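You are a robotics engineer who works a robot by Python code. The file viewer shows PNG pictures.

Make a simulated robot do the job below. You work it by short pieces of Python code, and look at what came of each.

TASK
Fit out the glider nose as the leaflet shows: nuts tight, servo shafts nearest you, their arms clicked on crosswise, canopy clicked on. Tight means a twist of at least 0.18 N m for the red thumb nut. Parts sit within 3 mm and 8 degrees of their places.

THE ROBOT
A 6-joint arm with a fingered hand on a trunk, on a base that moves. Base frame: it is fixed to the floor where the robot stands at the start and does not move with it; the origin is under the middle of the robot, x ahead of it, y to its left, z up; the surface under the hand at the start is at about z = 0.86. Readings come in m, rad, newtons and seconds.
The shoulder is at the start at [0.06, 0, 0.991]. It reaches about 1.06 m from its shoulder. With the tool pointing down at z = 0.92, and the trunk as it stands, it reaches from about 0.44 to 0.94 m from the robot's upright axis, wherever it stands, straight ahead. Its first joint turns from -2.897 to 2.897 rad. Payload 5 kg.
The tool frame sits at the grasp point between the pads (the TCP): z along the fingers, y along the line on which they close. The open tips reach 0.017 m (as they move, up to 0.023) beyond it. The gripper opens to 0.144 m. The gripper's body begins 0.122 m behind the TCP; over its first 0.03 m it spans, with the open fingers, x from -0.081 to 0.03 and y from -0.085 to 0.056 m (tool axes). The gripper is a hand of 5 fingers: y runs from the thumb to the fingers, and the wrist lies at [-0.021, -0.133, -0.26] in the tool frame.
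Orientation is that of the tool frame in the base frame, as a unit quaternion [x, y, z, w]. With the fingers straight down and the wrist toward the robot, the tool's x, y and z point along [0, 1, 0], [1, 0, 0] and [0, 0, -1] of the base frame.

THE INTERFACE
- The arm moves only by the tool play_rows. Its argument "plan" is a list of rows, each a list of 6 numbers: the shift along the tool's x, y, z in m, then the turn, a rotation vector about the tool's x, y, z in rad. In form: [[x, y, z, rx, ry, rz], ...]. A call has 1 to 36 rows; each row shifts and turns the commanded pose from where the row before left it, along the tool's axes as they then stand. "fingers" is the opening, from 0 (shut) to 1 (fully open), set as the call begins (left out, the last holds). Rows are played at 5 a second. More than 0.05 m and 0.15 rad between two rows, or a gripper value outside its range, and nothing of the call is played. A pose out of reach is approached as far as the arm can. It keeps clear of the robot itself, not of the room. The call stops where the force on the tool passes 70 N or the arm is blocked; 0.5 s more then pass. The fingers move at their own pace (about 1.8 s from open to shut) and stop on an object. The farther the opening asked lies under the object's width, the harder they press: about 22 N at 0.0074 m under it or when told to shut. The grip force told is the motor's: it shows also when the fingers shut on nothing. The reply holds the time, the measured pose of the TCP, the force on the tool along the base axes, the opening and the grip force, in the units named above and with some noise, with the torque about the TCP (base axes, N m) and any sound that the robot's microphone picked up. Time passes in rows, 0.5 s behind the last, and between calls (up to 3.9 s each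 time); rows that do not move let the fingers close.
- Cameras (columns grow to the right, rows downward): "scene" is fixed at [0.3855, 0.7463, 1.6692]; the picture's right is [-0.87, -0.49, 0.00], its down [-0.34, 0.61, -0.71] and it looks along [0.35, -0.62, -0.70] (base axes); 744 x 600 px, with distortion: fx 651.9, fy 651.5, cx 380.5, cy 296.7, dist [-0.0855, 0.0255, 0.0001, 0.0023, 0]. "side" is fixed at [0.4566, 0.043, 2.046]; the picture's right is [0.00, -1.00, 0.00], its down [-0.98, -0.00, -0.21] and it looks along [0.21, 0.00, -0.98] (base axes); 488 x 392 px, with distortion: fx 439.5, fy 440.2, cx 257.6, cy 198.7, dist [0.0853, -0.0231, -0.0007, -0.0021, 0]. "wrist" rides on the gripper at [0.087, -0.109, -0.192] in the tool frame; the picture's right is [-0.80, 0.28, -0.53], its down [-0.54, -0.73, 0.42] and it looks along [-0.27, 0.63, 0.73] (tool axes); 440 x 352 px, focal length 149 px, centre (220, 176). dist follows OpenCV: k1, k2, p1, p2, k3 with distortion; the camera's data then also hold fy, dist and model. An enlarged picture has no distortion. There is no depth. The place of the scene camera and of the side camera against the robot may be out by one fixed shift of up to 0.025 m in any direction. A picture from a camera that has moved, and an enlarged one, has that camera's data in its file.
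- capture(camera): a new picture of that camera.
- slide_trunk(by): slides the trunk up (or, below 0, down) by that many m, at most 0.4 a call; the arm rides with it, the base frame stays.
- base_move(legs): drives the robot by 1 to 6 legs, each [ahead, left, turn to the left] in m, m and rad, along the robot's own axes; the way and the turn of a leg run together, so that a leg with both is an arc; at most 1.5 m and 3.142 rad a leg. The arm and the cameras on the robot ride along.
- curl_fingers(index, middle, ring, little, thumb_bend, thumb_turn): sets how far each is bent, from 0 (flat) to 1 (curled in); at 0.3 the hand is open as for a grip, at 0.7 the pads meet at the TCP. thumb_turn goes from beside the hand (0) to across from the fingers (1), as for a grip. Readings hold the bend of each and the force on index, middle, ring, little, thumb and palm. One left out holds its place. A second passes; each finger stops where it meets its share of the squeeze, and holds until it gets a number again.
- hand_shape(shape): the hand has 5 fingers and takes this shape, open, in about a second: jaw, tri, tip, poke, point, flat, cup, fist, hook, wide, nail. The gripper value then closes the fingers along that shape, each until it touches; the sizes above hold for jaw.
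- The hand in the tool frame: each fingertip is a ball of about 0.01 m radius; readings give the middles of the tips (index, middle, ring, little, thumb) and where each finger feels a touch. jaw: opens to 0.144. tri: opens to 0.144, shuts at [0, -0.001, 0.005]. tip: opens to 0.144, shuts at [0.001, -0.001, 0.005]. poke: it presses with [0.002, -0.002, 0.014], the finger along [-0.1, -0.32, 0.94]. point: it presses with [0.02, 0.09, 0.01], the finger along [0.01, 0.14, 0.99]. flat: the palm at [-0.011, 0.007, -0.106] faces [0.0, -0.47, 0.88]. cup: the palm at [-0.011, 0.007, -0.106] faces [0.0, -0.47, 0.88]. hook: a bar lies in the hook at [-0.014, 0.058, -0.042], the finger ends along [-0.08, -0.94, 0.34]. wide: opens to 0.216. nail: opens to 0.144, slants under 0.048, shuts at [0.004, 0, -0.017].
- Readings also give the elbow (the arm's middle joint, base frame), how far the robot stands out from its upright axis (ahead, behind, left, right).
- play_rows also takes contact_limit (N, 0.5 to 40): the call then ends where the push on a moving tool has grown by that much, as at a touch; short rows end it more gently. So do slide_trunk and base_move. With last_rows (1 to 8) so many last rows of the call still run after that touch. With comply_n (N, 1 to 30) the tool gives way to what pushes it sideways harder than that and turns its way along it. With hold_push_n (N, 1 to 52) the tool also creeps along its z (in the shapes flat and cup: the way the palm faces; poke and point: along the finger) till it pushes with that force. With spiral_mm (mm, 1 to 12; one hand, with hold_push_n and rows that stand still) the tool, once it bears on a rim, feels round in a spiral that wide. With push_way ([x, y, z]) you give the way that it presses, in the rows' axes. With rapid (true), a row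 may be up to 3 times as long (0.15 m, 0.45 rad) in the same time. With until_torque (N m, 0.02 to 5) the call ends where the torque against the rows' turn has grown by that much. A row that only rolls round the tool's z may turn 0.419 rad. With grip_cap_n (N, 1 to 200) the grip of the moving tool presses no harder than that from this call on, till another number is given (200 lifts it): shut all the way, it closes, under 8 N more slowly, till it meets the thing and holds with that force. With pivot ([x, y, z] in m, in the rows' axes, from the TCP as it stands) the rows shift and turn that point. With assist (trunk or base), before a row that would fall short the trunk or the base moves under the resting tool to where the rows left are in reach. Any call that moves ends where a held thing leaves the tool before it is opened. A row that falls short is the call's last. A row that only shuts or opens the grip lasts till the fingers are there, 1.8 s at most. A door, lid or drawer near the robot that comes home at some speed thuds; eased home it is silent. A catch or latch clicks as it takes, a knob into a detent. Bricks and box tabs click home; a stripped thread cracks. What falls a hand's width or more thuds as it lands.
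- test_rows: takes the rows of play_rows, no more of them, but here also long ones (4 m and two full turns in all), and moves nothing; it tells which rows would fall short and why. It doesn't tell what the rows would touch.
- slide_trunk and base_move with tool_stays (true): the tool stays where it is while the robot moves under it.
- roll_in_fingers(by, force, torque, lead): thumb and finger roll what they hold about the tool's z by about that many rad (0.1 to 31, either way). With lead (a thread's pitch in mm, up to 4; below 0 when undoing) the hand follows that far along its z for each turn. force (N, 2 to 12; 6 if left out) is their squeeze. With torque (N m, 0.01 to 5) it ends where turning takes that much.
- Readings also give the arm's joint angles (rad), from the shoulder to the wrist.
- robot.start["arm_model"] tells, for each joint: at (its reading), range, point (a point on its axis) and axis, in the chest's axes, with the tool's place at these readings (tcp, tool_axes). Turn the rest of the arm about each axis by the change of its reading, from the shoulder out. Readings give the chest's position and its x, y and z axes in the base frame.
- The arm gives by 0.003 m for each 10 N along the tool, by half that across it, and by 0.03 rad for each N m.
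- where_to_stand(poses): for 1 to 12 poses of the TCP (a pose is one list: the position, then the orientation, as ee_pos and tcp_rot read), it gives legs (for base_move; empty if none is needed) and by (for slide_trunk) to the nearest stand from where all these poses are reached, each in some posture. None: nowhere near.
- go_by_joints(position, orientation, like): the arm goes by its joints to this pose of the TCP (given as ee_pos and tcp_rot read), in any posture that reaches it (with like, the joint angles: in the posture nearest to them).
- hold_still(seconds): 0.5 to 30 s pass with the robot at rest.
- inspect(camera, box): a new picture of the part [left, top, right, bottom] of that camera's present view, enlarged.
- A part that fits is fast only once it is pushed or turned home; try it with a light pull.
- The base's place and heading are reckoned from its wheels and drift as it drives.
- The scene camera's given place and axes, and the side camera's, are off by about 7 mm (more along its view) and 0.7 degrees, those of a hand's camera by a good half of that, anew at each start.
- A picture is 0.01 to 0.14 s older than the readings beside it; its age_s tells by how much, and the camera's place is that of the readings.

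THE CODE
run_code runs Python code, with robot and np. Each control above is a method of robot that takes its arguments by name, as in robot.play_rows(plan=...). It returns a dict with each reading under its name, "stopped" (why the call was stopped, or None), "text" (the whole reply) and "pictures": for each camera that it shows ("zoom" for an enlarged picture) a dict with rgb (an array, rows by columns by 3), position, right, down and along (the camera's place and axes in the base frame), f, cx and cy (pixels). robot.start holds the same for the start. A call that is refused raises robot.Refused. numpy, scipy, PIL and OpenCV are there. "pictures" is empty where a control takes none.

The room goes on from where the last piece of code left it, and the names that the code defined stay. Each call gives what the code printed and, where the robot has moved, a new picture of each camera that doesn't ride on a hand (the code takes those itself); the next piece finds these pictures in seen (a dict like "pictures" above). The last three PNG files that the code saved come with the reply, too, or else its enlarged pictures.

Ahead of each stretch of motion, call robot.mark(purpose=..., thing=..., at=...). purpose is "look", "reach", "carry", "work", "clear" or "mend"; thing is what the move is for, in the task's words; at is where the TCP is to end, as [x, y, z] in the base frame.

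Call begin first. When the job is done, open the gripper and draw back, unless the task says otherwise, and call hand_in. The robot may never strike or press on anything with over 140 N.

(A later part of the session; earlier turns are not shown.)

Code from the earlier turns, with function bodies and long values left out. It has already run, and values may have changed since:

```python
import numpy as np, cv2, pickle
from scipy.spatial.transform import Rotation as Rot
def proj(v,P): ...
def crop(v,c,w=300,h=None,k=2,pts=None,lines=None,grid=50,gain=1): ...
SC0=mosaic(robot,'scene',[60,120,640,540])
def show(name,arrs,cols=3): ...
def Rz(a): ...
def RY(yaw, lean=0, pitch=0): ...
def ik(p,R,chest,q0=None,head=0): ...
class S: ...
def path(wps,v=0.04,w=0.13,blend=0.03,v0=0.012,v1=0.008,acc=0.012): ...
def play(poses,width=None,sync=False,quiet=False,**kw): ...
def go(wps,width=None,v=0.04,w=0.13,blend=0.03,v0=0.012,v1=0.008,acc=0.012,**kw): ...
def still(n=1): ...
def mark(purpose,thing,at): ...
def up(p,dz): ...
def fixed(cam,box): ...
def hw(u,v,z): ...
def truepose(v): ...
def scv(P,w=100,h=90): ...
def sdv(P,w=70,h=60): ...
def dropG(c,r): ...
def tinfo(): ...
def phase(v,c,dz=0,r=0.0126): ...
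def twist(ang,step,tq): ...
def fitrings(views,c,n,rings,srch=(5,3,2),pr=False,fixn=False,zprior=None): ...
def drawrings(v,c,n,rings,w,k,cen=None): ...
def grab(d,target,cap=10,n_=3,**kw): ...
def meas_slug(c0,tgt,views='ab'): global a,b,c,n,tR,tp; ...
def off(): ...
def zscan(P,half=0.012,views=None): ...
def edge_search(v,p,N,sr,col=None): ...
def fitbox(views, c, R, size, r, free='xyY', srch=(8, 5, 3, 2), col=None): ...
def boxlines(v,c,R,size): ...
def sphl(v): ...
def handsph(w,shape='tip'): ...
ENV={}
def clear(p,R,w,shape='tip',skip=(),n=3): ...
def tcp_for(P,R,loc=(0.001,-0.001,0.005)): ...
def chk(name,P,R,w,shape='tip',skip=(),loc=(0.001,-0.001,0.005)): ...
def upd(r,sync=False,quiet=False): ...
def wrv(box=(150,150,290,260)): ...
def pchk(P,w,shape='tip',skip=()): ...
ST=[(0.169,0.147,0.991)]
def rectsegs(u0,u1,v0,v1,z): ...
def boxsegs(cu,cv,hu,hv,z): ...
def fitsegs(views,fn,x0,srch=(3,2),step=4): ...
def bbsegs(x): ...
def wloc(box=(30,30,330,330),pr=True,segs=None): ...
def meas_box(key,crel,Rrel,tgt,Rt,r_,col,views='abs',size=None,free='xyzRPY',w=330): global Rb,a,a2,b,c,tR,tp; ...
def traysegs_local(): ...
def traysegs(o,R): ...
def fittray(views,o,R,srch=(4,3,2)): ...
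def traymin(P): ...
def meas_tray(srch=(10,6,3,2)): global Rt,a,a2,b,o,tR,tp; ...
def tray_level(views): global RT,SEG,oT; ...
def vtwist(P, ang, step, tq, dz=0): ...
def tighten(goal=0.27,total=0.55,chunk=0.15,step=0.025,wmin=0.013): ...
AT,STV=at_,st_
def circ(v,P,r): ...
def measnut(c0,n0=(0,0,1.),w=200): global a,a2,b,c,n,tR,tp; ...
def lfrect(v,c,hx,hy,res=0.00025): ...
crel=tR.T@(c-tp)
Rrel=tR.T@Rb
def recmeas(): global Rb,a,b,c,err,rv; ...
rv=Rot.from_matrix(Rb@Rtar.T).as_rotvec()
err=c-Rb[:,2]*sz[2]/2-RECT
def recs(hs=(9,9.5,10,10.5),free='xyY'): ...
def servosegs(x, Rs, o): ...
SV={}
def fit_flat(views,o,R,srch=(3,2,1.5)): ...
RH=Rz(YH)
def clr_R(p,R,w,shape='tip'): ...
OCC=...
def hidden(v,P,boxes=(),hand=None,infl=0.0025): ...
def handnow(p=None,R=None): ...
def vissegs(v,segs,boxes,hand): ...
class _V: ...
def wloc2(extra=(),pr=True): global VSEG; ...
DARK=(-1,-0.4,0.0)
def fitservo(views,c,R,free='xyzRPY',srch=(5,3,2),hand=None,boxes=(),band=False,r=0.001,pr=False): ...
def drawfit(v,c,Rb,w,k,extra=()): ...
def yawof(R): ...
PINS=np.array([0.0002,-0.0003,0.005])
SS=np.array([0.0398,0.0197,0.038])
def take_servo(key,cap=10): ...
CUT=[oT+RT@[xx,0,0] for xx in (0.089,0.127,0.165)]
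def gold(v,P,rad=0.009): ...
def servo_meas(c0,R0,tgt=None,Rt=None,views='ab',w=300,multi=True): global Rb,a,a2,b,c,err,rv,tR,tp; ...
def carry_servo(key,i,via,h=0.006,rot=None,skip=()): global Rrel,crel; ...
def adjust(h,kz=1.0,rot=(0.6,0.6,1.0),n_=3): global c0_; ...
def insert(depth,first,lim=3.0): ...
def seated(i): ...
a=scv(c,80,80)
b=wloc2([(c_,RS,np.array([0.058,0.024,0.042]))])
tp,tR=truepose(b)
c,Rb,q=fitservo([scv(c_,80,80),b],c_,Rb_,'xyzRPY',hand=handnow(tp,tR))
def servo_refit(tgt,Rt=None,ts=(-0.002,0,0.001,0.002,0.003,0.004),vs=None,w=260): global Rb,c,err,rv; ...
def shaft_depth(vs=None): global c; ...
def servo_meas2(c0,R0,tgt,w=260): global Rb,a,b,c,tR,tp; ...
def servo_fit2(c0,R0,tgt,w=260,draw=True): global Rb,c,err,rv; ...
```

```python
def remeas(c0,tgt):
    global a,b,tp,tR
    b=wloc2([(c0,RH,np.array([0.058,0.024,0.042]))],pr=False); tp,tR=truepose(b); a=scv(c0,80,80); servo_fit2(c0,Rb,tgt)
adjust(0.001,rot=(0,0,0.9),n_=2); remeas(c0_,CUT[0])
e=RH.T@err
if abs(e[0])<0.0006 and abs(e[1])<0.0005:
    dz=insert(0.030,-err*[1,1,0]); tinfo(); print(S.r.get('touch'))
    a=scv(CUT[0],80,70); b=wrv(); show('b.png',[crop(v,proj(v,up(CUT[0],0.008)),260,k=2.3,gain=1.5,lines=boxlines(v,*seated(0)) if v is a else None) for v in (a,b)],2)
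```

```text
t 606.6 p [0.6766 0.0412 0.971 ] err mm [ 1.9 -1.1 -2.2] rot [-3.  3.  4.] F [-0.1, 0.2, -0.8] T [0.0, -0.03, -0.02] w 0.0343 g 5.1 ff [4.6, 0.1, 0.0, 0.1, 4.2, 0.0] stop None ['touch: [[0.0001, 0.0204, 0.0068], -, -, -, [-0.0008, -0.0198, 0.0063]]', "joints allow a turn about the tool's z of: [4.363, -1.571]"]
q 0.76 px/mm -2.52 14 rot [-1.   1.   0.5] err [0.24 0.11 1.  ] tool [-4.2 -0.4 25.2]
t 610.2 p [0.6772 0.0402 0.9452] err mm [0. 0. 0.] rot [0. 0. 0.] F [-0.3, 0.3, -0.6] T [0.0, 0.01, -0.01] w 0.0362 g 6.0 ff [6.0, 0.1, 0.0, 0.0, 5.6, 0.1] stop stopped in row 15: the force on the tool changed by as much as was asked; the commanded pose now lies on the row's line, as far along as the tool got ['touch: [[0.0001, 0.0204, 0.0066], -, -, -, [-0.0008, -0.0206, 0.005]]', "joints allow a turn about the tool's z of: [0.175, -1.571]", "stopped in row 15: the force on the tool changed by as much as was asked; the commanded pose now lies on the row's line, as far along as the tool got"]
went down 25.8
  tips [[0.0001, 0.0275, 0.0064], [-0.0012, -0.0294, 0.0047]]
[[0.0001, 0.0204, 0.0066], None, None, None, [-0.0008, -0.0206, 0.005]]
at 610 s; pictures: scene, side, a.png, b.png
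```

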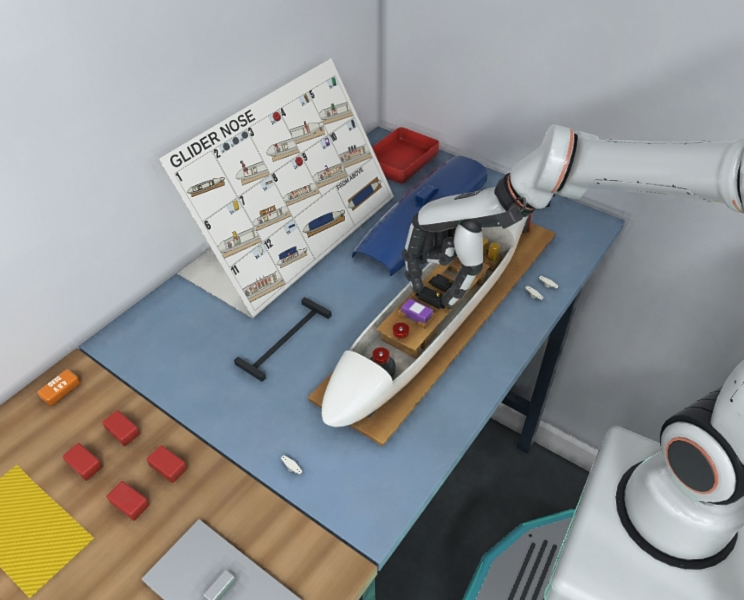

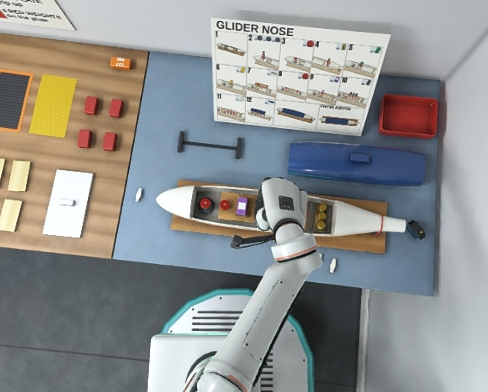

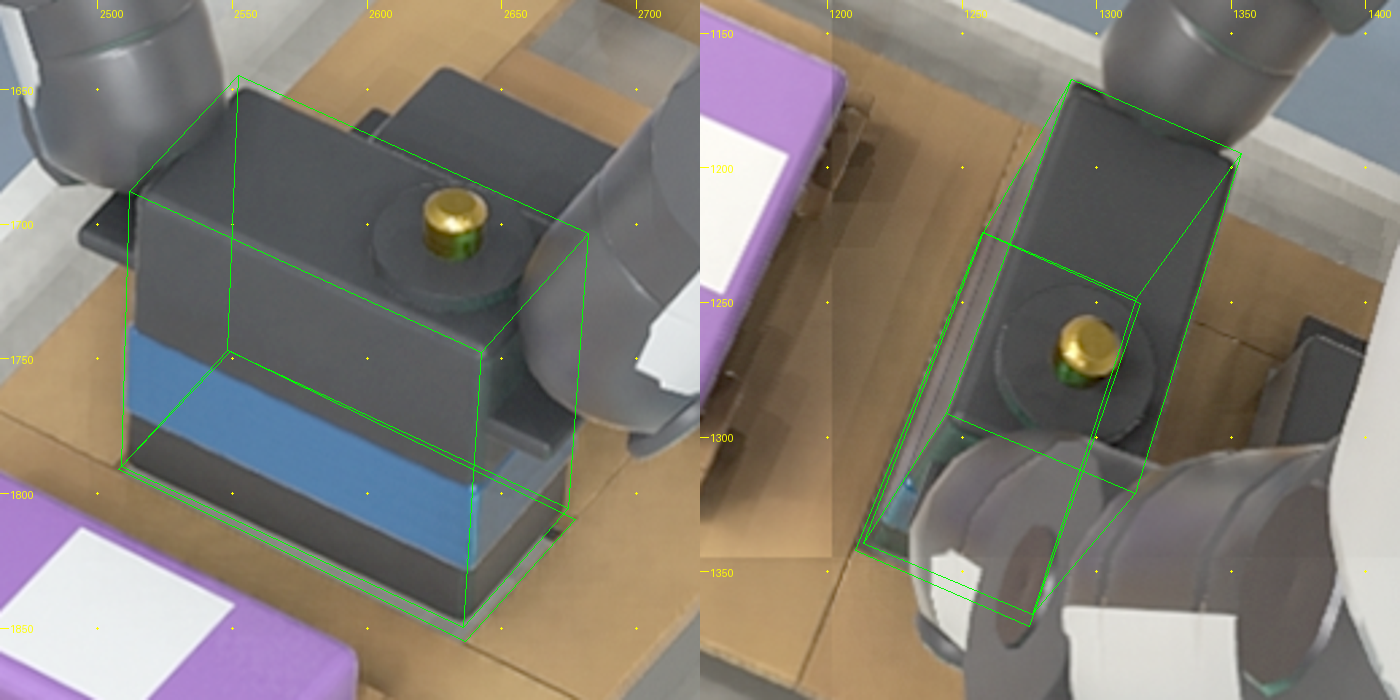

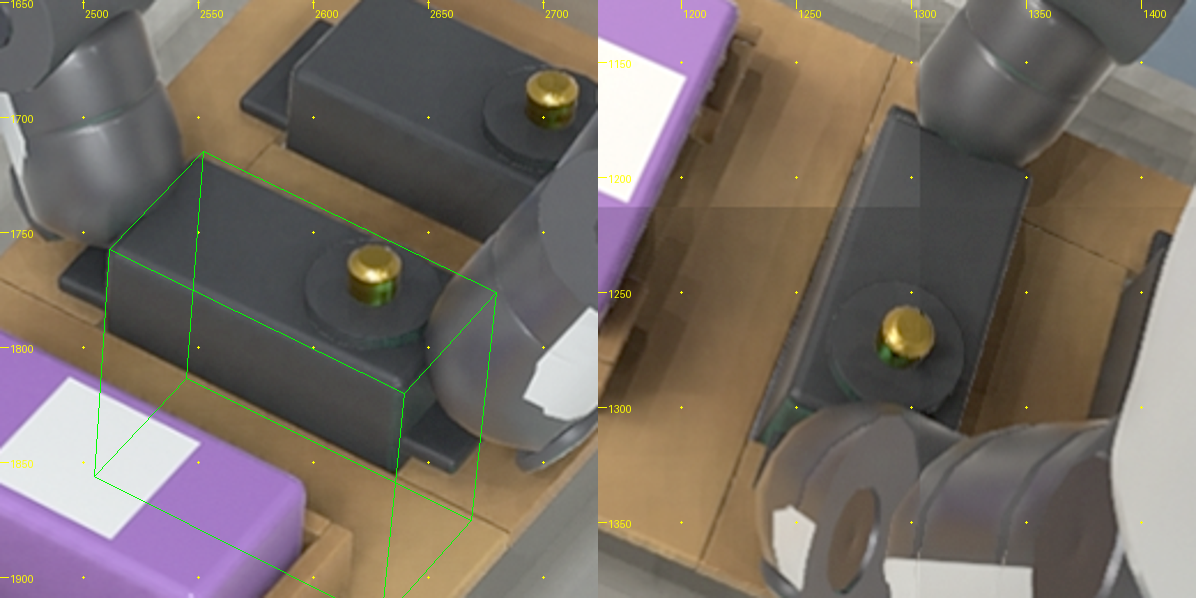

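```python
mark('clear','servo in the front cutout',up(S.p,0.04))
r=play(still(2),width=0.047,grip_cap_n=200); tinfo()
OCC['sv0']=(up(CUT[0],0.0065),RH,np.array([0.054,0.020,0.014])); ENV['sv0']=(up(CUT[0],0.009),RH,np.array([0.04,0.020,0.019]))
cS,RS=SV['servoR']; Rg=RY(yawof(RS)-12,-24); ZG=0.0184
CO=np.array([-0.0015,0.001,0.002])
pg=tcp_for(up(cS,ZG),Rg,PINS); print(pg,[np.round(np.array(clr_R(up(pg,z),Rg,0.048))*1000) for z in (0,0.01,0.02,0.03,0.05)])
pg=pg+CO
P=path([(up(S.cp,0.05),S.cR),(np.array([0.65,-0.17,1.03]),RY(8,-8)),(np.r_[pg[:2]+[0,0.012],1.0],Rg),(np.r_[pg[:2],0.97],Rg),(up(pg,0.03),Rg)],v0=0.008,v=0.035); ok=pchk(P,0.049,skip=('servoR','sv0','boom'))
print([tuple(np.round(np.array(clr_R(p,R_,0.048))*1000).astype(int).tolist()) for p,R_ in P])
q=np.array(S.r['joint angles'])[[0,1,3,4,5,6]]
for p,R_ in P: q,e=ik(p,R_,np.array(ST[0]),q); print(q.round(2),round(e,3))
```

```text
t 612.1 p [0.6762 0.0408 0.9455] err mm [ 1.7 -1.4 -1.9] rot [-3.  3.  4.] F [-0.2, -0.5, 0.4] T [0.01, 0.04, 0.0] w 0.0462 g 0.0 ff [0.0, 0.1, 0.0, 0.0, 0.1, 0.0] stop None ['mean force: [0.01, -0.08, 0.05]', "joints allow a turn about the tool's z of: [0.175, -1.571]"]
  tips [[0.0, 0.034, 0.0064], [-0.0014, -0.0349, 0.0042]]
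[ 0.6311 -0.3731  0.9005] [array([21., 10.]), array([21., 12.]), array([21., 15.]), array([21., 18.]), array([21., 27.])]
rows 18 clear ((18, 'hull', 0), 0) every row is in reach
[(333, 16), (333, 31), (324, 49), (304, 57), (281, 61), (258, 66), (236, 70), (213, 75), (190, 78), (164, 75), (137, 70), (109, 65), (81, 60), (54, 54), (32, 43), (23, 29), (22, 20), (22, 17)]
[ 0.53 -0.21  2.23  0.52  0.83 -1.02] 0.0
[ 0.53 -0.23  2.2   0.47  0.88 -0.99] 0.0
[ 0.56 -0.23  2.15  0.41  0.94 -0.99] 0.0
[ 0.6  -0.21  2.1   0.37  0.98 -1.08] 0.0
[ 0.66 -0.18  2.05  0.35  1.01 -1.18] 0.0
[ 0.71 -0.15  2.    0.32  1.04 -1.28] 0.0
[ 0.75 -0.12  1.95  0.31  1.06 -1.38] 0.0
[ 0.8  -0.09  1.9   0.29  1.08 -1.47] 0.0
[ 0.84 -0.05  1.86  0.29  1.09 -1.58] 0.0
[ 0.89 -0.    1.82  0.32  1.09 -1.69] 0.0
[ 0.94  0.05  1.78  0.35  1.09 -1.82] 0.0
[ 0.98  0.1   1.74  0.38  1.09 -1.94] 0.0
[ 1.03  0.16  1.69  0.41  1.09 -2.05] 0.0
[ 1.07  0.22  1.64  0.44  1.1  -2.17] 0.0
[ 1.09  0.27  1.61  0.47  1.09 -2.25] 0.0
[ 1.1   0.31  1.62  0.52  1.05 -2.3 ] 0.0
[ 1.1   0.33  1.65  0.56  1.01 -2.33] 0.0
[ 1.1   0.34  1.66  0.57  1.   -2.35] 0.0
at 612 s; pictures: scene, side
```

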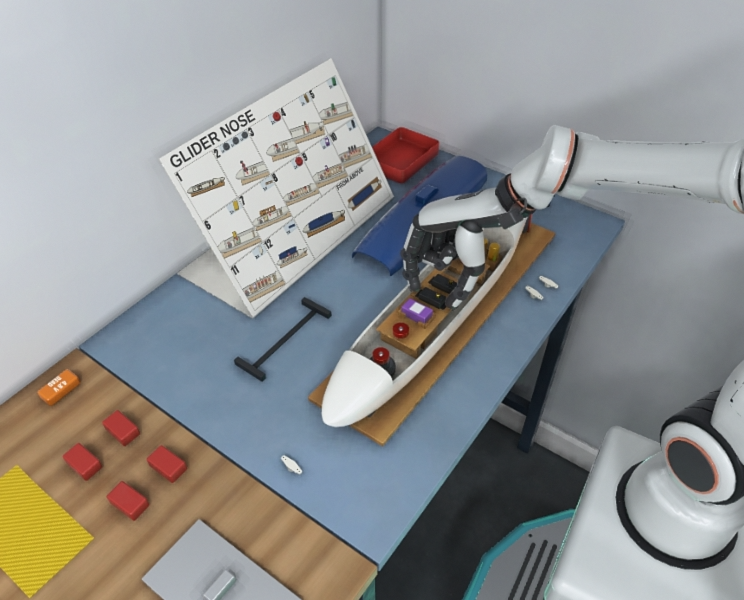

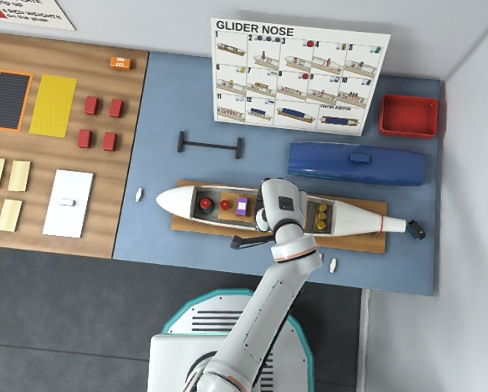

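```python
Rg=RY(yawof(RS)-12,-25.5); pg=tcp_for(up(cS,ZG),Rg,PINS); print([np.round(np.array(clr_R(up(pg,z),Rg,0.048))*1000) for z in (0,0.01,0.02,0.03,0.05)]); pg=pg+CO
mark('reach','servo by the wall',pg)
P=path([(up(S.cp,0.05),S.cR),(np.array([0.65,-0.17,1.03]),RY(8,-8)),(np.r_[pg[:2]+[0,0.025],0.995],Rg)],v0=0.008,v=0.035); ok=pchk(P,0.049,skip=('servoR','sv0','boom'))
if ok: r=play(P,width=0.048)
a=fixed('scene',[430,40,744,300]); a2=fixed('side',[300,150,488,392])
HS=handsph(0.048); C=S.p+HS[:,:3]@S.R.T
wl=lambda z:[hw(-0.4,-0.577,z),hw(0.2,-0.577,z)]
show('a.png',[crop(a2,proj(a2,C[72]),900,k=0.8,gain=1.1,lines=[circ(a2,C[72],0.065),proj(a2,np.linspace(*wl(C[72][2]),20)),proj(a2,np.linspace(*wl(0.8585),20))])],1)
```

```text
[array([27.,  9.]), array([27., 11.]), array([27., 14.]), array([27., 18.]), array([27., 26.])]
rows 16 clear ((18, 'hull', 0), 0) every row is in reach
t 616.4 p [ 0.633  -0.35    0.9929] err mm [ 3.5 -3.  -2.1] rot [6. 7. 4.] F [0.2, -0.7, -0.2] T [0.01, 0.03, 0.0] w 0.0508 g 0.0 ff [0.0, 0.0, 0.0, 0.0, 0.1, 0.0] stop None ["joints allow a turn about the tool's z of: [2.967, -0.873]"]
at 616 s; pictures: scene, side, a.png
```

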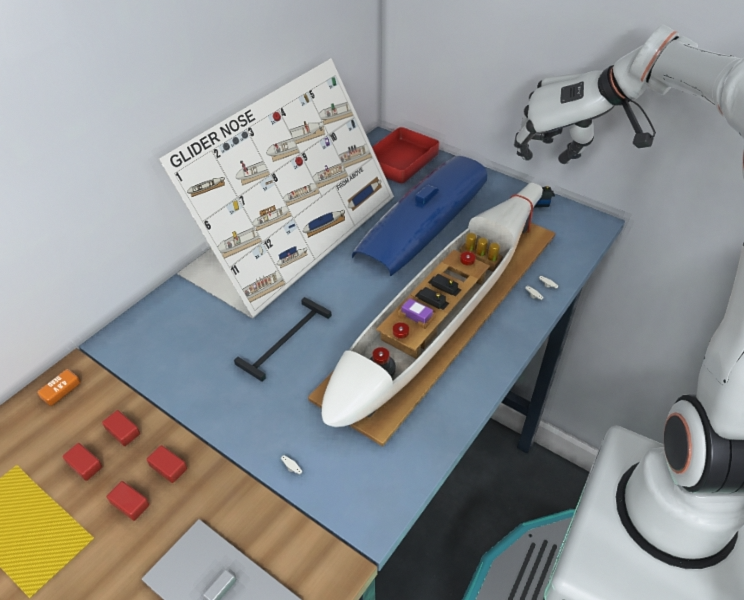

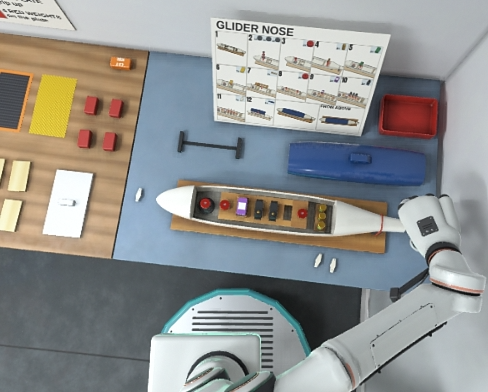

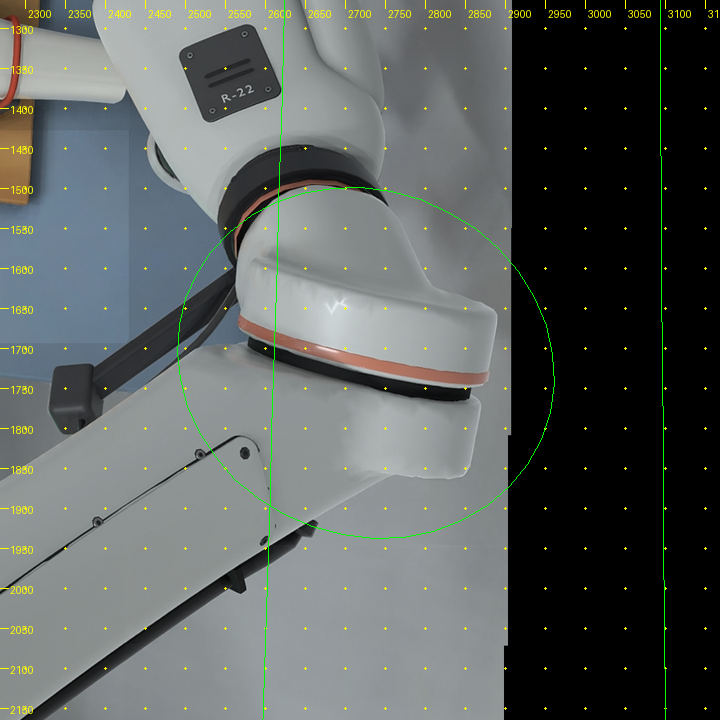

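```python
pg=pg+[-0.0015,0.0015,0]
P=path([(np.r_[pg[:2],0.965],Rg),(up(pg,0.027),Rg)],v=0.02,v0=0.01,v1=0.006,blend=0.012)
r=play(P); tinfo()
b=wloc2([ENV['servoR']]); tp,tR=truepose(b); a=scv(cS,100,100); a2=sdv(cS)
hd=handnow(tp,tR)
c,Rb,q=fitservo([b],cS,RS,'xyY',hand=hd,srch=(6,4,2)); print(c-cS,np.degrees(Rot.from_matrix(Rb@RS.T).as_rotvec()),q)
c,Rb,q=fitservo([b],cS,RS,'xyzY',hand=hd,srch=(6,4,2)); print(c-cS,np.degrees(Rot.from_matrix(Rb@RS.T).as_rotvec()),q)
c2,Rb2,q=fitservo([SC0,V_servoR[1]],cS,RS,'xyY',boxes=[ENV['boom']],srch=(4,2)); print(c2-cS,np.degrees(Rot.from_matrix(Rb2@RS.T).as_rotvec()),q)
tips=tp+S.tips[[0,4]]@tR.T
show('a.png',[drawfit(a,up(cS,0),RS,420,1.4,[circ(a,tips[0],0.0095),circ(a,tips[1],0.0108)]),drawfit(b,cS,RS,420,1.4,[proj(b,s) for s in VSEG])],2)
```

```text
t 617.9 p [ 0.6325 -0.3725  0.9261] err mm [ 4.5 -2.  -3.4] rot [6. 7. 4.] F [0.3, -0.1, -0.3] T [0.03, 0.01, 0.01] w 0.0508 g 0.1 ff [0.0, 0.0, 0.0, 0.0, 0.1, 0.0] stop None ["joints allow a turn about the tool's z of: [0.873, -0.873]"]
  tips [[0.0003, 0.0333, 0.0052], [-0.0004, -0.0357, 0.004]]
wloc pts 11 edge 0 good 0 dx [-0.5  2.3  1.2  1.5  2.4 -2.7] sd [0.07 0.25 0.45] tool-reading [-1.2  1.6 -0.9] tool-cmd [ 3.2 -0.4 -4.3]
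[0.0004 0.     0.    ] [0.     0.     0.0067] 0.8348214285714286
[ 0.0014 -0.0007 -0.0013] [0.     0.     0.0613] 0.9719626168224299
[0.0001 0.     0.    ] [0.     0.     0.1716] 0.8311111111111111
at 618 s; pictures: scene, side, a.png
```

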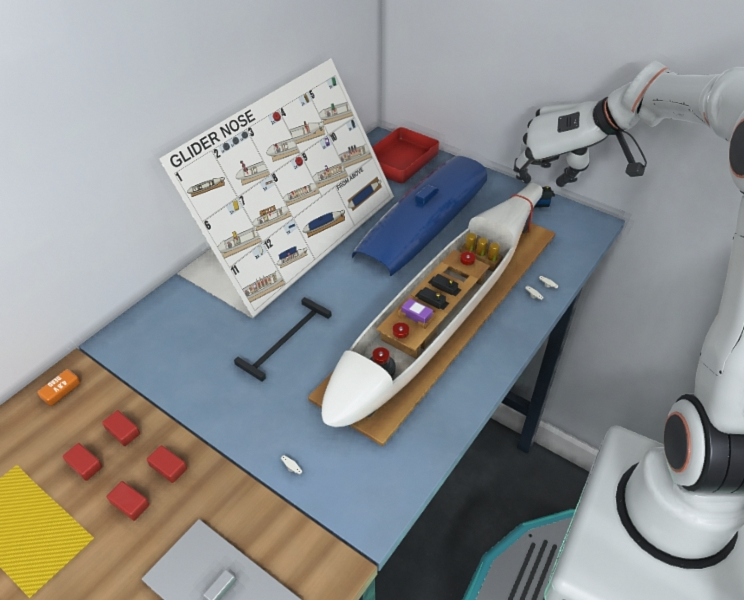

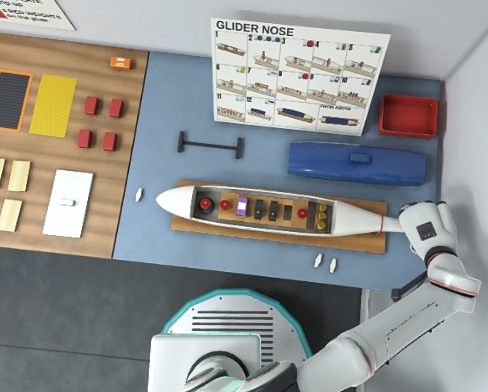

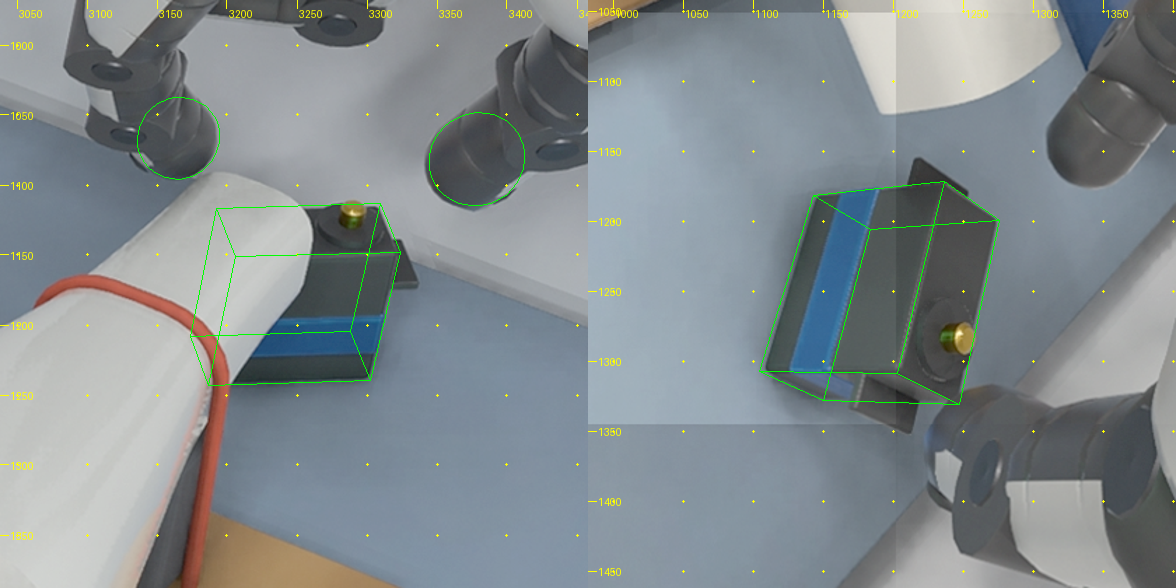

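```python
d=up(cS,ZG)-(tp+tR@PINS); print(d); p1=S.cp+d
r=go([(p1+[0,0,0.014],S.cR),(p1+[0,0,0.0002],S.cR)],v=0.008,blend=0.004,v0=0.006,v1=0.003); tinfo(); print(r.get('touch'))
r=play(still(2),width=0,grip_cap_n=10); tinfo(); print(r.get('touch'))
mark('carry','servo for the rear cutout',up(CUT[2],0.018))
r=play([(up(S.cp,z),S.cR) for z in (0.002,0.006,0.012)]); tinfo(); print(r.get('touch'))
b=wloc2([ENV['servoR']]); tp,tR=truepose(b); a=scv(cS,100,100); hd=handnow(tp,tR); best=None
for dy in (0,-4,-8,-12):
  for dv in ((0,0,0),(0.002,0.001,0),(-0.002,-0.001,0)):
    o=fitservo([b,a],up(cS,0.012)+dv,Rz(dy)@RS,'xyzRPY',hand=hd,boxes=[ENV['boom']],srch=(7,4,2)); sc=o[2]*sum(len(e[1]) for e in fitservo.E)
    if best is None or sc>best[0]: best=(sc,o)
c,Rb,q=best[1]; print(best[0],q,c-cS,np.degrees(RS.T@Rot.from_matrix(Rb@RS.T).as_rotvec()),'tool',tR.T@(c-tp))
show('a.png',[drawfit(a,c,Rb,320,1.9),drawfit(b,c,Rb,320,1.9)],2)
```

```text
[-0.0002 -0.0021 -0.0247]
t 619.0 p [ 0.6317 -0.3733  0.9013] err mm [ 3.9 -0.7 -3.7] rot [9. 8. 3.] F [-0.1, -0.4, 0.4] T [-0.01, -0.03, -0.03] w 0.0508 g 0.1 ff [0.1, 0.0, 0.0, 0.0, 0.0, 0.0] stop None ["joints allow a turn about the tool's z of: [0.698, -0.873]"]
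  tips [[0.0003, 0.0333, 0.0052], [-0.0004, -0.0357, 0.004]]
None
t 620.1 p [ 0.6311 -0.373   0.9016] err mm [ 3.3 -0.4 -3.4] rot [7. 4. 3.] F [-0.4, 0.0, 1.2] T [0.0, 0.01, -0.01] w 0.0396 g 8.1 ff [1.2, 0.0, 0.0, 0.1, 1.0, 0.1] stop None ['mean force: [-0.08, -0.33, 0.65]', 'touch: [[0.0036, 0.0257, 0.0115], -, -, -, [0.0026, -0.0233, 0.008]]', "joints allow a turn about the tool's z of: [0.698, -0.873]"]
  tips [[0.0004, 0.0306, 0.0061], [0.0004, -0.0318, 0.0045]]
[[0.0036, 0.0257, 0.0115], None, None, None, [0.0026, -0.0233, 0.008]]
t 621.2 p [ 0.6324 -0.3748  0.9129] err mm [ 4.6 -2.2 -4.1] rot [9. 8. 3.] F [0.6, 0.7, 0.4] T [0.02, -0.01, 0.01] w 0.0397 g 4.9 ff [5.1, 0.1, 0.0, 0.0, 4.2, 0.0] stop None ['touch: [[-0.0004, 0.0227, 0.0065], -, -, -, [0.0015, -0.0195, 0.0051]]', "joints allow a turn about the tool's z of: [0.698, -0.873]"]
  tips [[0.0001, 0.0286, 0.0056], [-0.0006, -0.0289, 0.0037]]
[[-0.0004, 0.0227, 0.0065], None, None, None, [0.0015, -0.0195, 0.0051]]
wloc pts 10 edge 0 good 0 dx [ 0.6  2.   1.1  0.4  0.6 -2.4] sd [0.09 0.56 1.  ] tool-reading [-1.8  1.8 -0.5] tool-cmd [ 2.7 -0.3 -4.6]
261.4777070063694 0.8407643312101911 [ 0.0008 -0.0001  0.0121] [-1.0378  0.5244 -2.2988] tool [0.0074 0.0009 0.0218]
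at 621 s; pictures: scene, side, a.png
```

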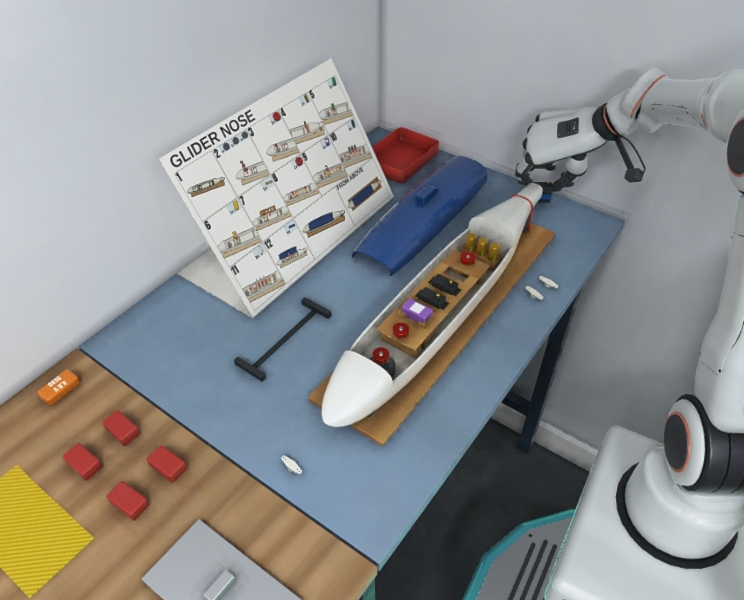

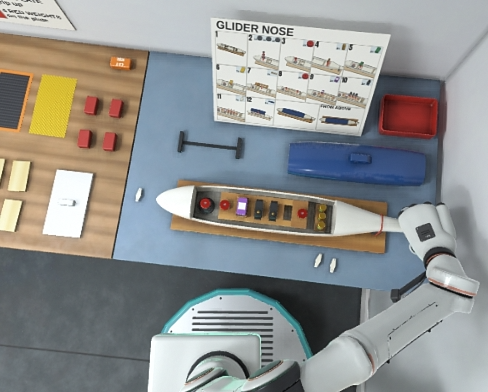

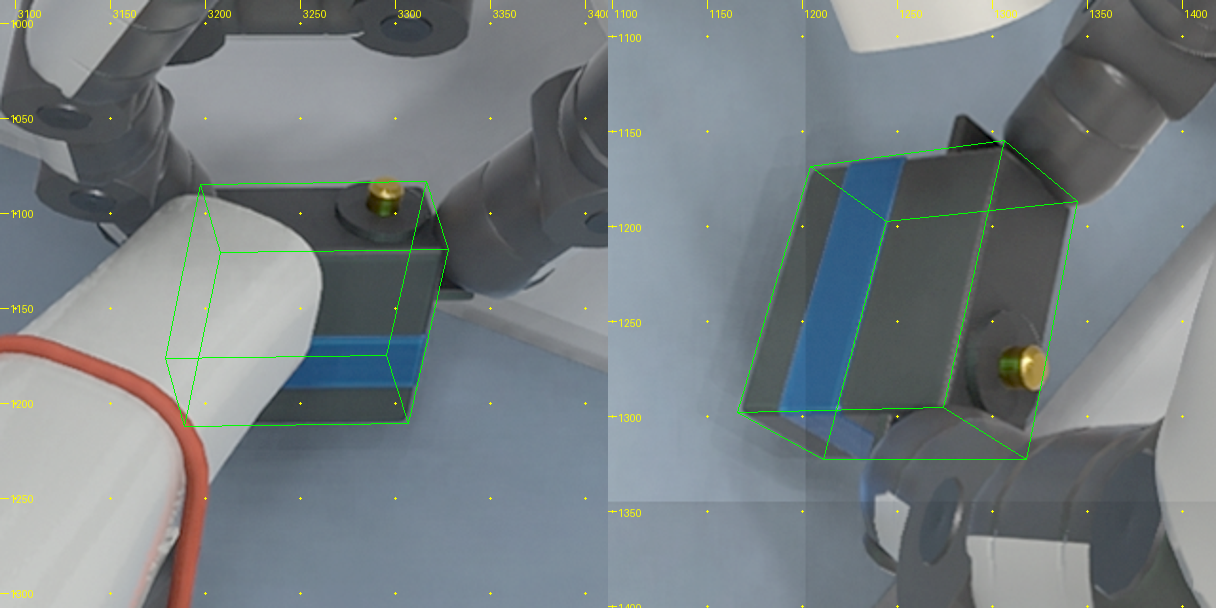

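```python
P,ok=carry_servo('servoR',2,[(np.r_[S.cp[:2]+[0,0.002],1.025],S.cR),(np.array([0.645,-0.22,1.03]),RY(5,-25.5)),(np.array([0.665,-0.06,1.02]),None)],h=0.007,skip=('boom',))
print([tuple(np.round(np.array(clr_R(p+[0.003,0,-0.004],R_,0.048))*1000).astype(int).tolist()) for p,R_ in P[:9]])
q=np.array(S.r['joint angles'])[[0,1,3,4,5,6]]; Qs=[]
for p,R_ in P: q,e=ik(p,R_,np.array(ST[0]),q); Qs.append(q)
print(np.round(np.array(Qs)[:,3:].T,2))
```

```text
rows 19 clear ((27, 'wall', 72), 0) every row is in reach
[(np.float64(-3.0), np.float64(-509.0), np.float64(885.0)), (np.float64(-3.0), np.float64(-509.0), np.float64(902.0)), (np.float64(-3.0), np.float64(-508.0), np.float64(928.0)), (np.float64(-3.0), np.float64(-508.0), np.float64(958.0)), (np.float64(-3.0), np.float64(-499.0), np.float64(980.0)), (np.float64(-3.0), np.float64(-472.0), np.float64(984.0)), (np.float64(-3.0), np.float64(-443.0), np.float64(985.0)), (np.float64(-3.0), np.float64(-413.0), np.float64(986.0)), (np.float64(-3.0), np.float64(-383.0), np.float64(987.0)), (np.float64(-3.0), np.float64(-354.0), np.float64(987.0)), (np.float64(-2.0), np.float64(-324.0), np.float64(986.0)), (np.float64(-2.0), np.float64(-294.0), np.float64(984.0)), (np.float64(-1.0), np.float64(-264.0), np.float64(982.0)), (np.float64(-1.0), np.float64(-235.0), np.float64(980.0)), (np.float64(-1.0), np.float64(-205.0), np.float64(978.0)), (np.float64(-2.0), np.float64(-178.0), np.float64(969.0)), (np.float64(-4.0), np.float64(-165.0), np.float64(955.0)), (np.float64(-4.0), np.float64(-163.0), np.float64(942.0)), (np.float64(-4.0), np.float64(-163.0), np.float64(936.0))]
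[(28, 15), (28, 21), (28, 34), (29, 55), (40, 71), (73, 73), (102, 74), (131, 75), (161, 76)]
[[ 0.62  0.58  0.53  0.48  0.44  0.44  0.44  0.41  0.35  0.26  0.1  -0.1  -0.34 -0.57 -0.76 -0.87 -0.91 -0.94 -0.94]
 [ 0.96  0.99  1.04  1.09  1.11  1.03  0.94  0.86  0.78  0.71  0.65  0.61  0.63  0.68  0.77  0.82  0.82  0.79  0.78]
 [-2.39 -2.35 -2.31 -2.27 -2.22 -2.12 -2.   -1.86 -1.69 -1.49 -1.22 -0.9  -0.58 -0.28 -0.05  0.1   0.18  0.23  0.25]]
at 621 s; pictures: scene, side
```

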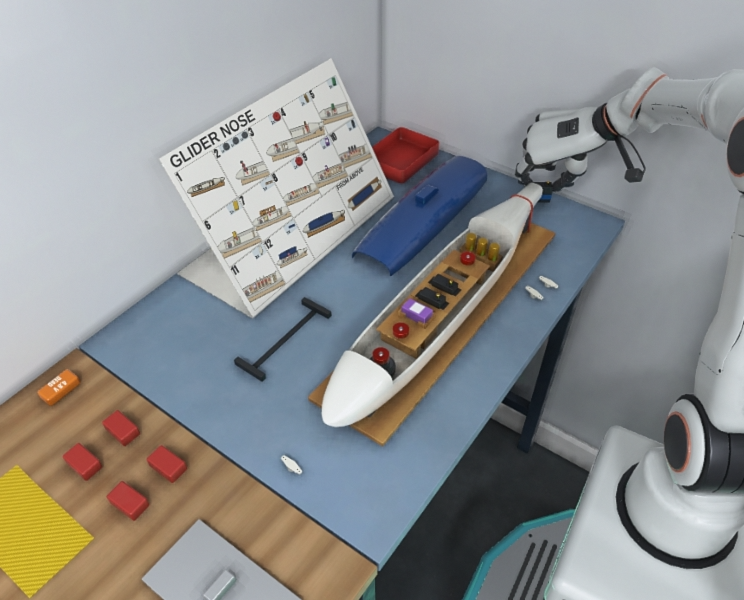

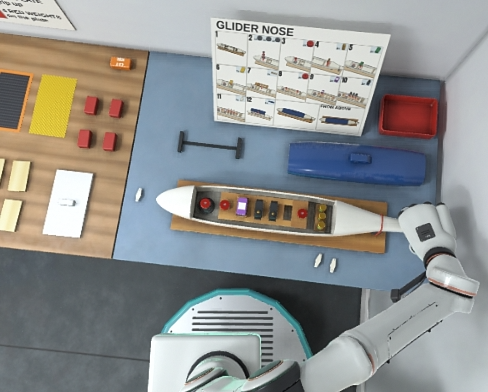

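```python
r=play(P); tinfo(); print(r.get('touch'))
c0=S.p+[0,0.001,-0.0005]+S.R@crel
b=wloc2([(c0,RH,np.array([0.058,0.024,0.042]))]); tp,tR=truepose(b); a=scv(c0,80,80); a2=sdv(c0); hd=handnow(tp,tR); bx=list(OCC.values())
c=tp+tR@crel; Rb=tR@Rrel; print('in-hand',(RH.T@(c-Rb[:,2]*0.019-CUT[2])*1000).round(2),np.degrees(RH.T@Rot.from_matrix(Rb@RH.T).as_rotvec()).round(1))
def rep(nm,o):
    e=o[0]-o[1][:,2]*0.019-CUT[2]; print(nm,round(o[2],2),[sum(len(x[1]) for x in fitservo.E if x[0] is v) for v in (a,b)],np.degrees(RH.T@Rot.from_matrix(o[1]@RH.T).as_rotvec()).round(1),(RH.T@e*1000).round(2),(tR.T@(o[0]-tp)*1000).round(1))
rep('b',fitservo([b],c,Rb,'xyzRPY',hand=hd,boxes=bx)); o=fitservo([a,b],c,Rb,'xyzRPY',hand=hd,boxes=bx); rep('ab',o)
cut=[CUT[2]+RH@[su*0.0203,sv*0.0103,0] for su,sv in ((1,1),(1,-1),(-1,-1),(-1,1),(1,1))]
show('a.png',[drawfit(a,o[0],o[1],280,1.8,[proj(a,cut)]),drawfit(b,o[0],o[1],280,1.8,[proj(b,s) for s in VSEG]),drawfit(a2,o[0],o[1],200,2.5,[proj(a2,cut)])],3)
```

```text
t 625.5 p [ 0.6671 -0.0275  0.977 ] err mm [ 2.2  0.8 -1.7] rot [ 4.  4. 10.] F [-0.2, -0.4, -0.5] T [0.01, -0.04, 0.01] w 0.0381 g 4.4 ff [4.1, 0.0, 0.0, 0.0, 3.6, 0.1] stop None ['touch: [[0.0007, 0.0222, 0.0071], -, -, -, [0.0027, -0.0201, 0.0048]]', "joints allow a turn about the tool's z of: [3.665, -2.269]"]
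  tips [[-0.0004, 0.0295, 0.0064], [-0.0006, -0.0289, 0.0037]]
[[0.0007, 0.0222, 0.0071], None, None, None, [0.0027, -0.0201, 0.0048]]
wloc pts 29 edge 174 good 164 dx [ 1.3  2.1  0.6  0.   0.9 -4. ] sd [0.04 0.07 0.16] tool-reading [ 0.7  1.6 -0.8] tool-cmd [ 2.8  2.4 -2.5]
in-hand [-0.38  2.57  9.02] [-1.3  0.8  0.4]
b 0.89 [0, 207] [ 0.  1. -0.] [0.45 0.5  5.55] [ 6.8  2.2 25.9]
ab 0.83 [91, 196] [0.4 0.6 0.2] [ 0.64 -0.31  4.67] [ 6.3  2.4 27.1]
at 625 s; pictures: scene, side, a.png
```

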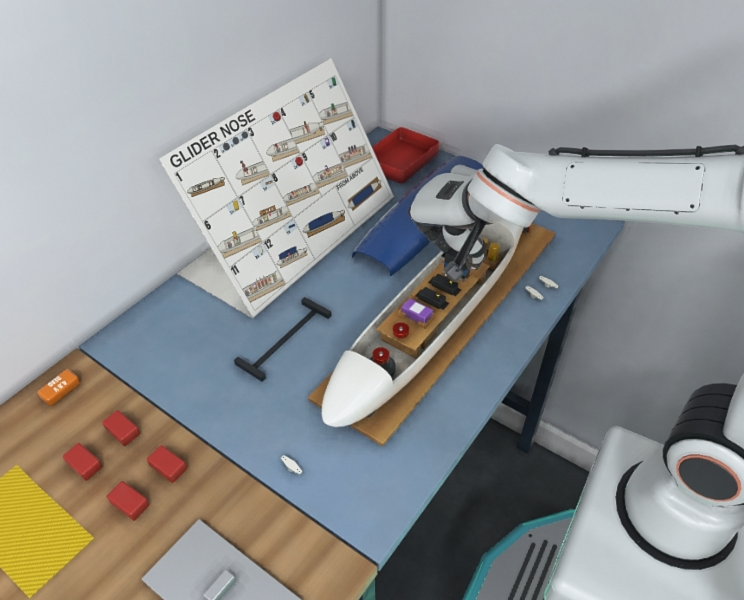

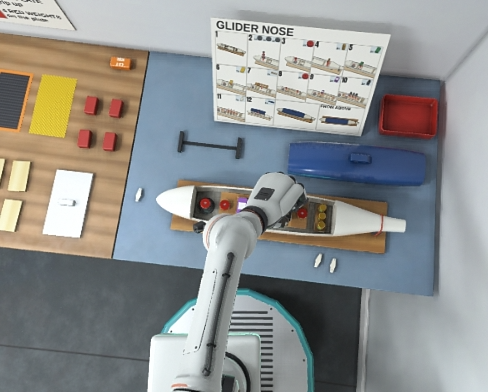

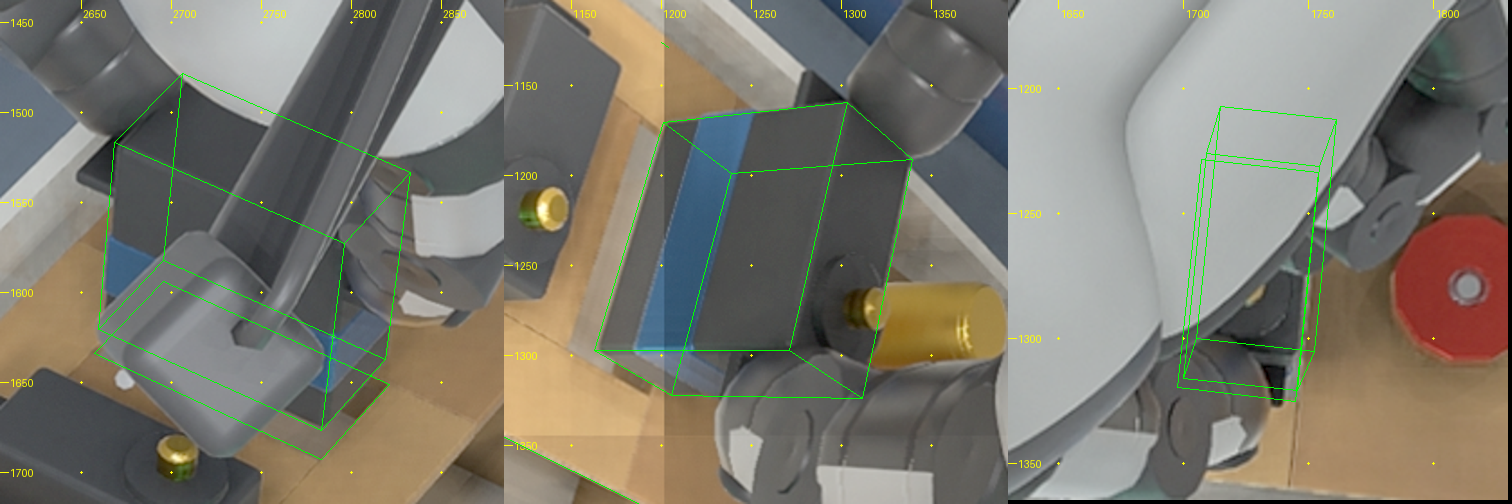

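```python
def servo_fit3(c0,R0,tgt):
    global c,Rb,err,rv
    hd=handnow(tp,tR); bx=list(OCC.values()); c,Rb=c0,R0
    for it in range(3):
        c,Rb,q=fitservo([b],c,Rb,'xyRPY',hand=hd,boxes=bx,srch=(4,2,1.5) if it else (7,4,2))
        ray=(b.pos-c)/(b.pos-c)[2]
        tt=np.linspace(-0.018,-0.007,10); Pl=np.c_[tt,0*tt-SS[1]/2,0*tt+0.018]
        p=proj(a2,c+Pl@Rb.T); T=p[-1]-p[0]; T/=np.linalg.norm(T); N=np.array([T[1],-T[0]]); N*=np.sign(N@(p[0]-proj(a2,c+Rb@[-0.018,0,0.018])))
        qq,ok=edge_search(a2,p,np.tile(N,(len(p),1)),6,DARK); d=np.median(((qq-p)@N)[ok]); k=((proj(a2,c+ray*0.001+Pl@Rb.T)-p)@N).mean()
        c=c+ray*0.001*d/k
    rv=Rot.from_matrix(Rb@RH.T).as_rotvec(); err=c-Rb[:,2]*0.019-tgt
    print('q',round(q,2),'px/mm',round(k,2),((qq-p)@N).round(1),'rot',np.degrees(RH.T@rv).round(1),'err',(RH.T@err*1000).round(2),'tool',(tR.T@(c-tp)*1000).round(1))
    cut=[tgt+RH@[su*0.0203,sv*0.0103,0] for su,sv in ((1,1),(1,-1),(-1,-1),(-1,1),(1,1))]
    show('a.png',[drawfit(a,c,Rb,240,2.1,[proj(a,cut)]),drawfit(b,c,Rb,240,2.1,[proj(b,cut)]),crop(a2,proj(a2,c+Rb@[-0.012,-0.005,0.019]),84,k=6,gain=1.8,lines=boxlines(a2,c,Rb,SS)+[proj(a2,cut)],pts=list(qq[ok][::3])+[proj(a2,c+Rb@[-0.01,0,0.0245])])],3)
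servo_fit3(*o[:2],CUT[2])
```

```text
numpy/_core/fromnumeric.py:3860: RuntimeWarning: Mean of empty slice.
  return _methods._mean(a, axis=axis, dtype=dtype,
numpy/_core/_methods.py:144: RuntimeWarning: invalid value encountered in scalar divide
  ret = ret.dtype.type(ret / rcount)
Traceback (most recent call last):
  File "code168", line 15, in <module>
    servo_fit3(*o[:2],CUT[2])
    ~~~~~~~~~~^^^^^^^^^^^^^^^
  File "code168", line 5, in servo_fit3
    c,Rb,q=fitservo([b],c,Rb,'xyRPY',hand=hd,boxes=bx,srch=(4,2,1.5) if it else (7,4,2))
           ~~~~~~~~^^^^^^^^^^^^^^^^^^^^^^^^^^^^^^^^^^^^^^^^^^^^^^^^^^^^^^^^^^^^^^^^^^^^^
  File "code145", line 41, in fitservo
    Cl=SG*(SS/2-r); C=cc+Cl@RR.T; U=proj(v,C); h=ConvexHull(U).vertices
                                                 ~~~~~~~~~~^^^
ValueError: Points cannot contain NaN
at 625 s; pictures: none, as the robot has not moved
```

```python
c,Rb=o[0],o[1]
cut=[CUT[2]+RH@[su*0.0203,sv*0.0103,0] for su,sv in ((1,1),(1,-1),(-1,-1),(-1,1),(1,1))]
cc=proj(a2,c+Rb@[-0.012,-0.005,0.019])
show('a.png',[crop(a2,cc,90,k=8,gain=2.0,grid=10),crop(a2,cc,90,k=8,gain=2.0,lines=boxlines(a2,c,Rb,SS)+[proj(a2,cut)],pts=[proj(a2,c+Rb@[-0.01,0,0.0245])],grid=10)],2)
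```

```text
at 625 s; pictures: a.png
```

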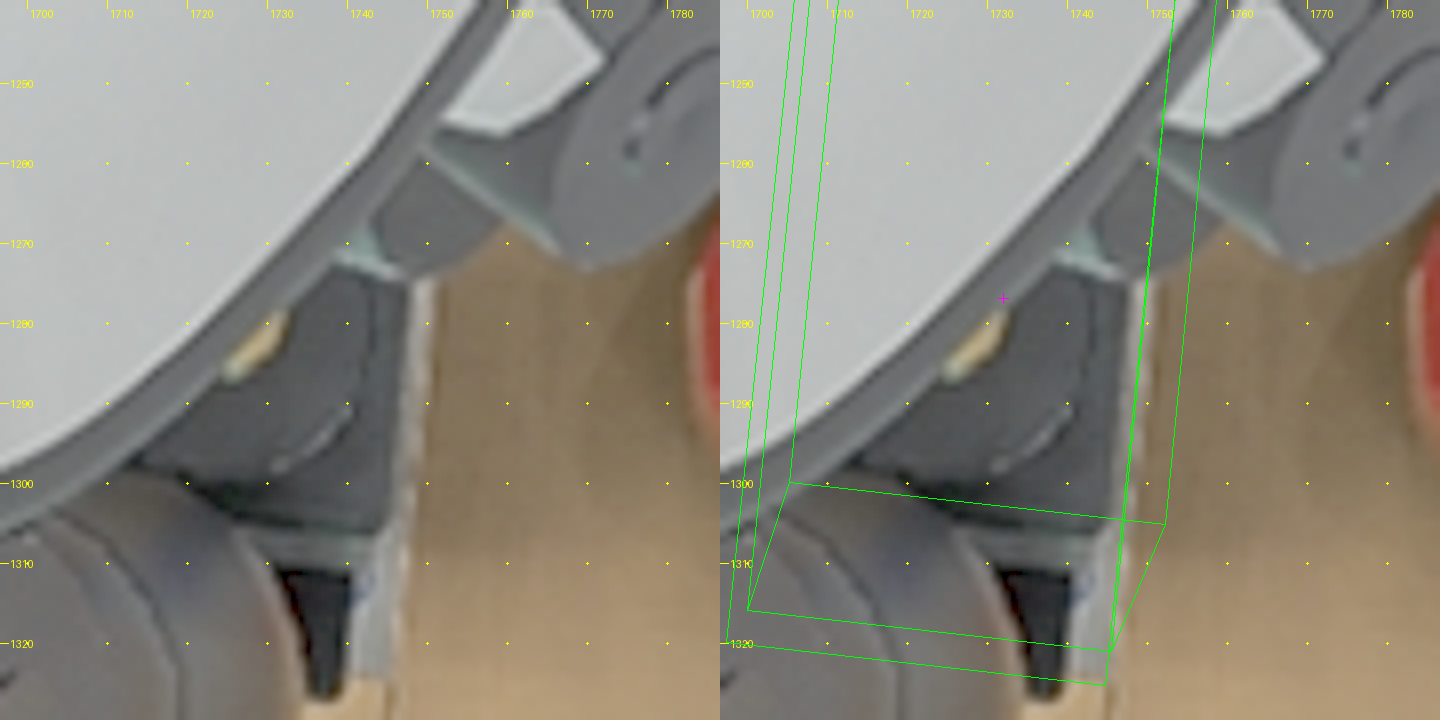

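```python
def edge_off(v,A,B,col=None,sr=3):
    t=np.linspace(0.1,0.9,16)[:,None]; p=proj(v,A*(1-t)+B*t); T=p[-1]-p[0]; T/=np.linalg.norm(T); N=np.array([T[1],-T[0]]); N*=np.sign(N[0])
    q,ok=edge_search(v,p,np.tile(N,(16,1)),sr,col); return np.median(((q-p)@N)[ok])
for i in range(3): print(i,[round(edge_off(STV,CUT[i]+RH@[-0.02,s*0.0103,0],CUT[i]+RH@[0.02,s*0.0103,0]),2) for s in (1,-1)])
servo_fit3(tp+tR@crel,tR@Rrel,CUT[2])
```

```text
0 [np.float64(-1.25), np.float64(0.25)]
1 [np.float64(-0.88), np.float64(0.25)]
2 [np.float64(-0.75), np.float64(0.25)]
q 0.85 px/mm -2.59 [ 0.3 -0.5  0.3  0.  -0.3  0.   0.  -0.3  0.   0. ] rot [-0.4  0.9  0. ] err [-0.22  2.08  7.29] tool [ 7.5  1.2 23.6]
at 625 s; pictures: a.png
```

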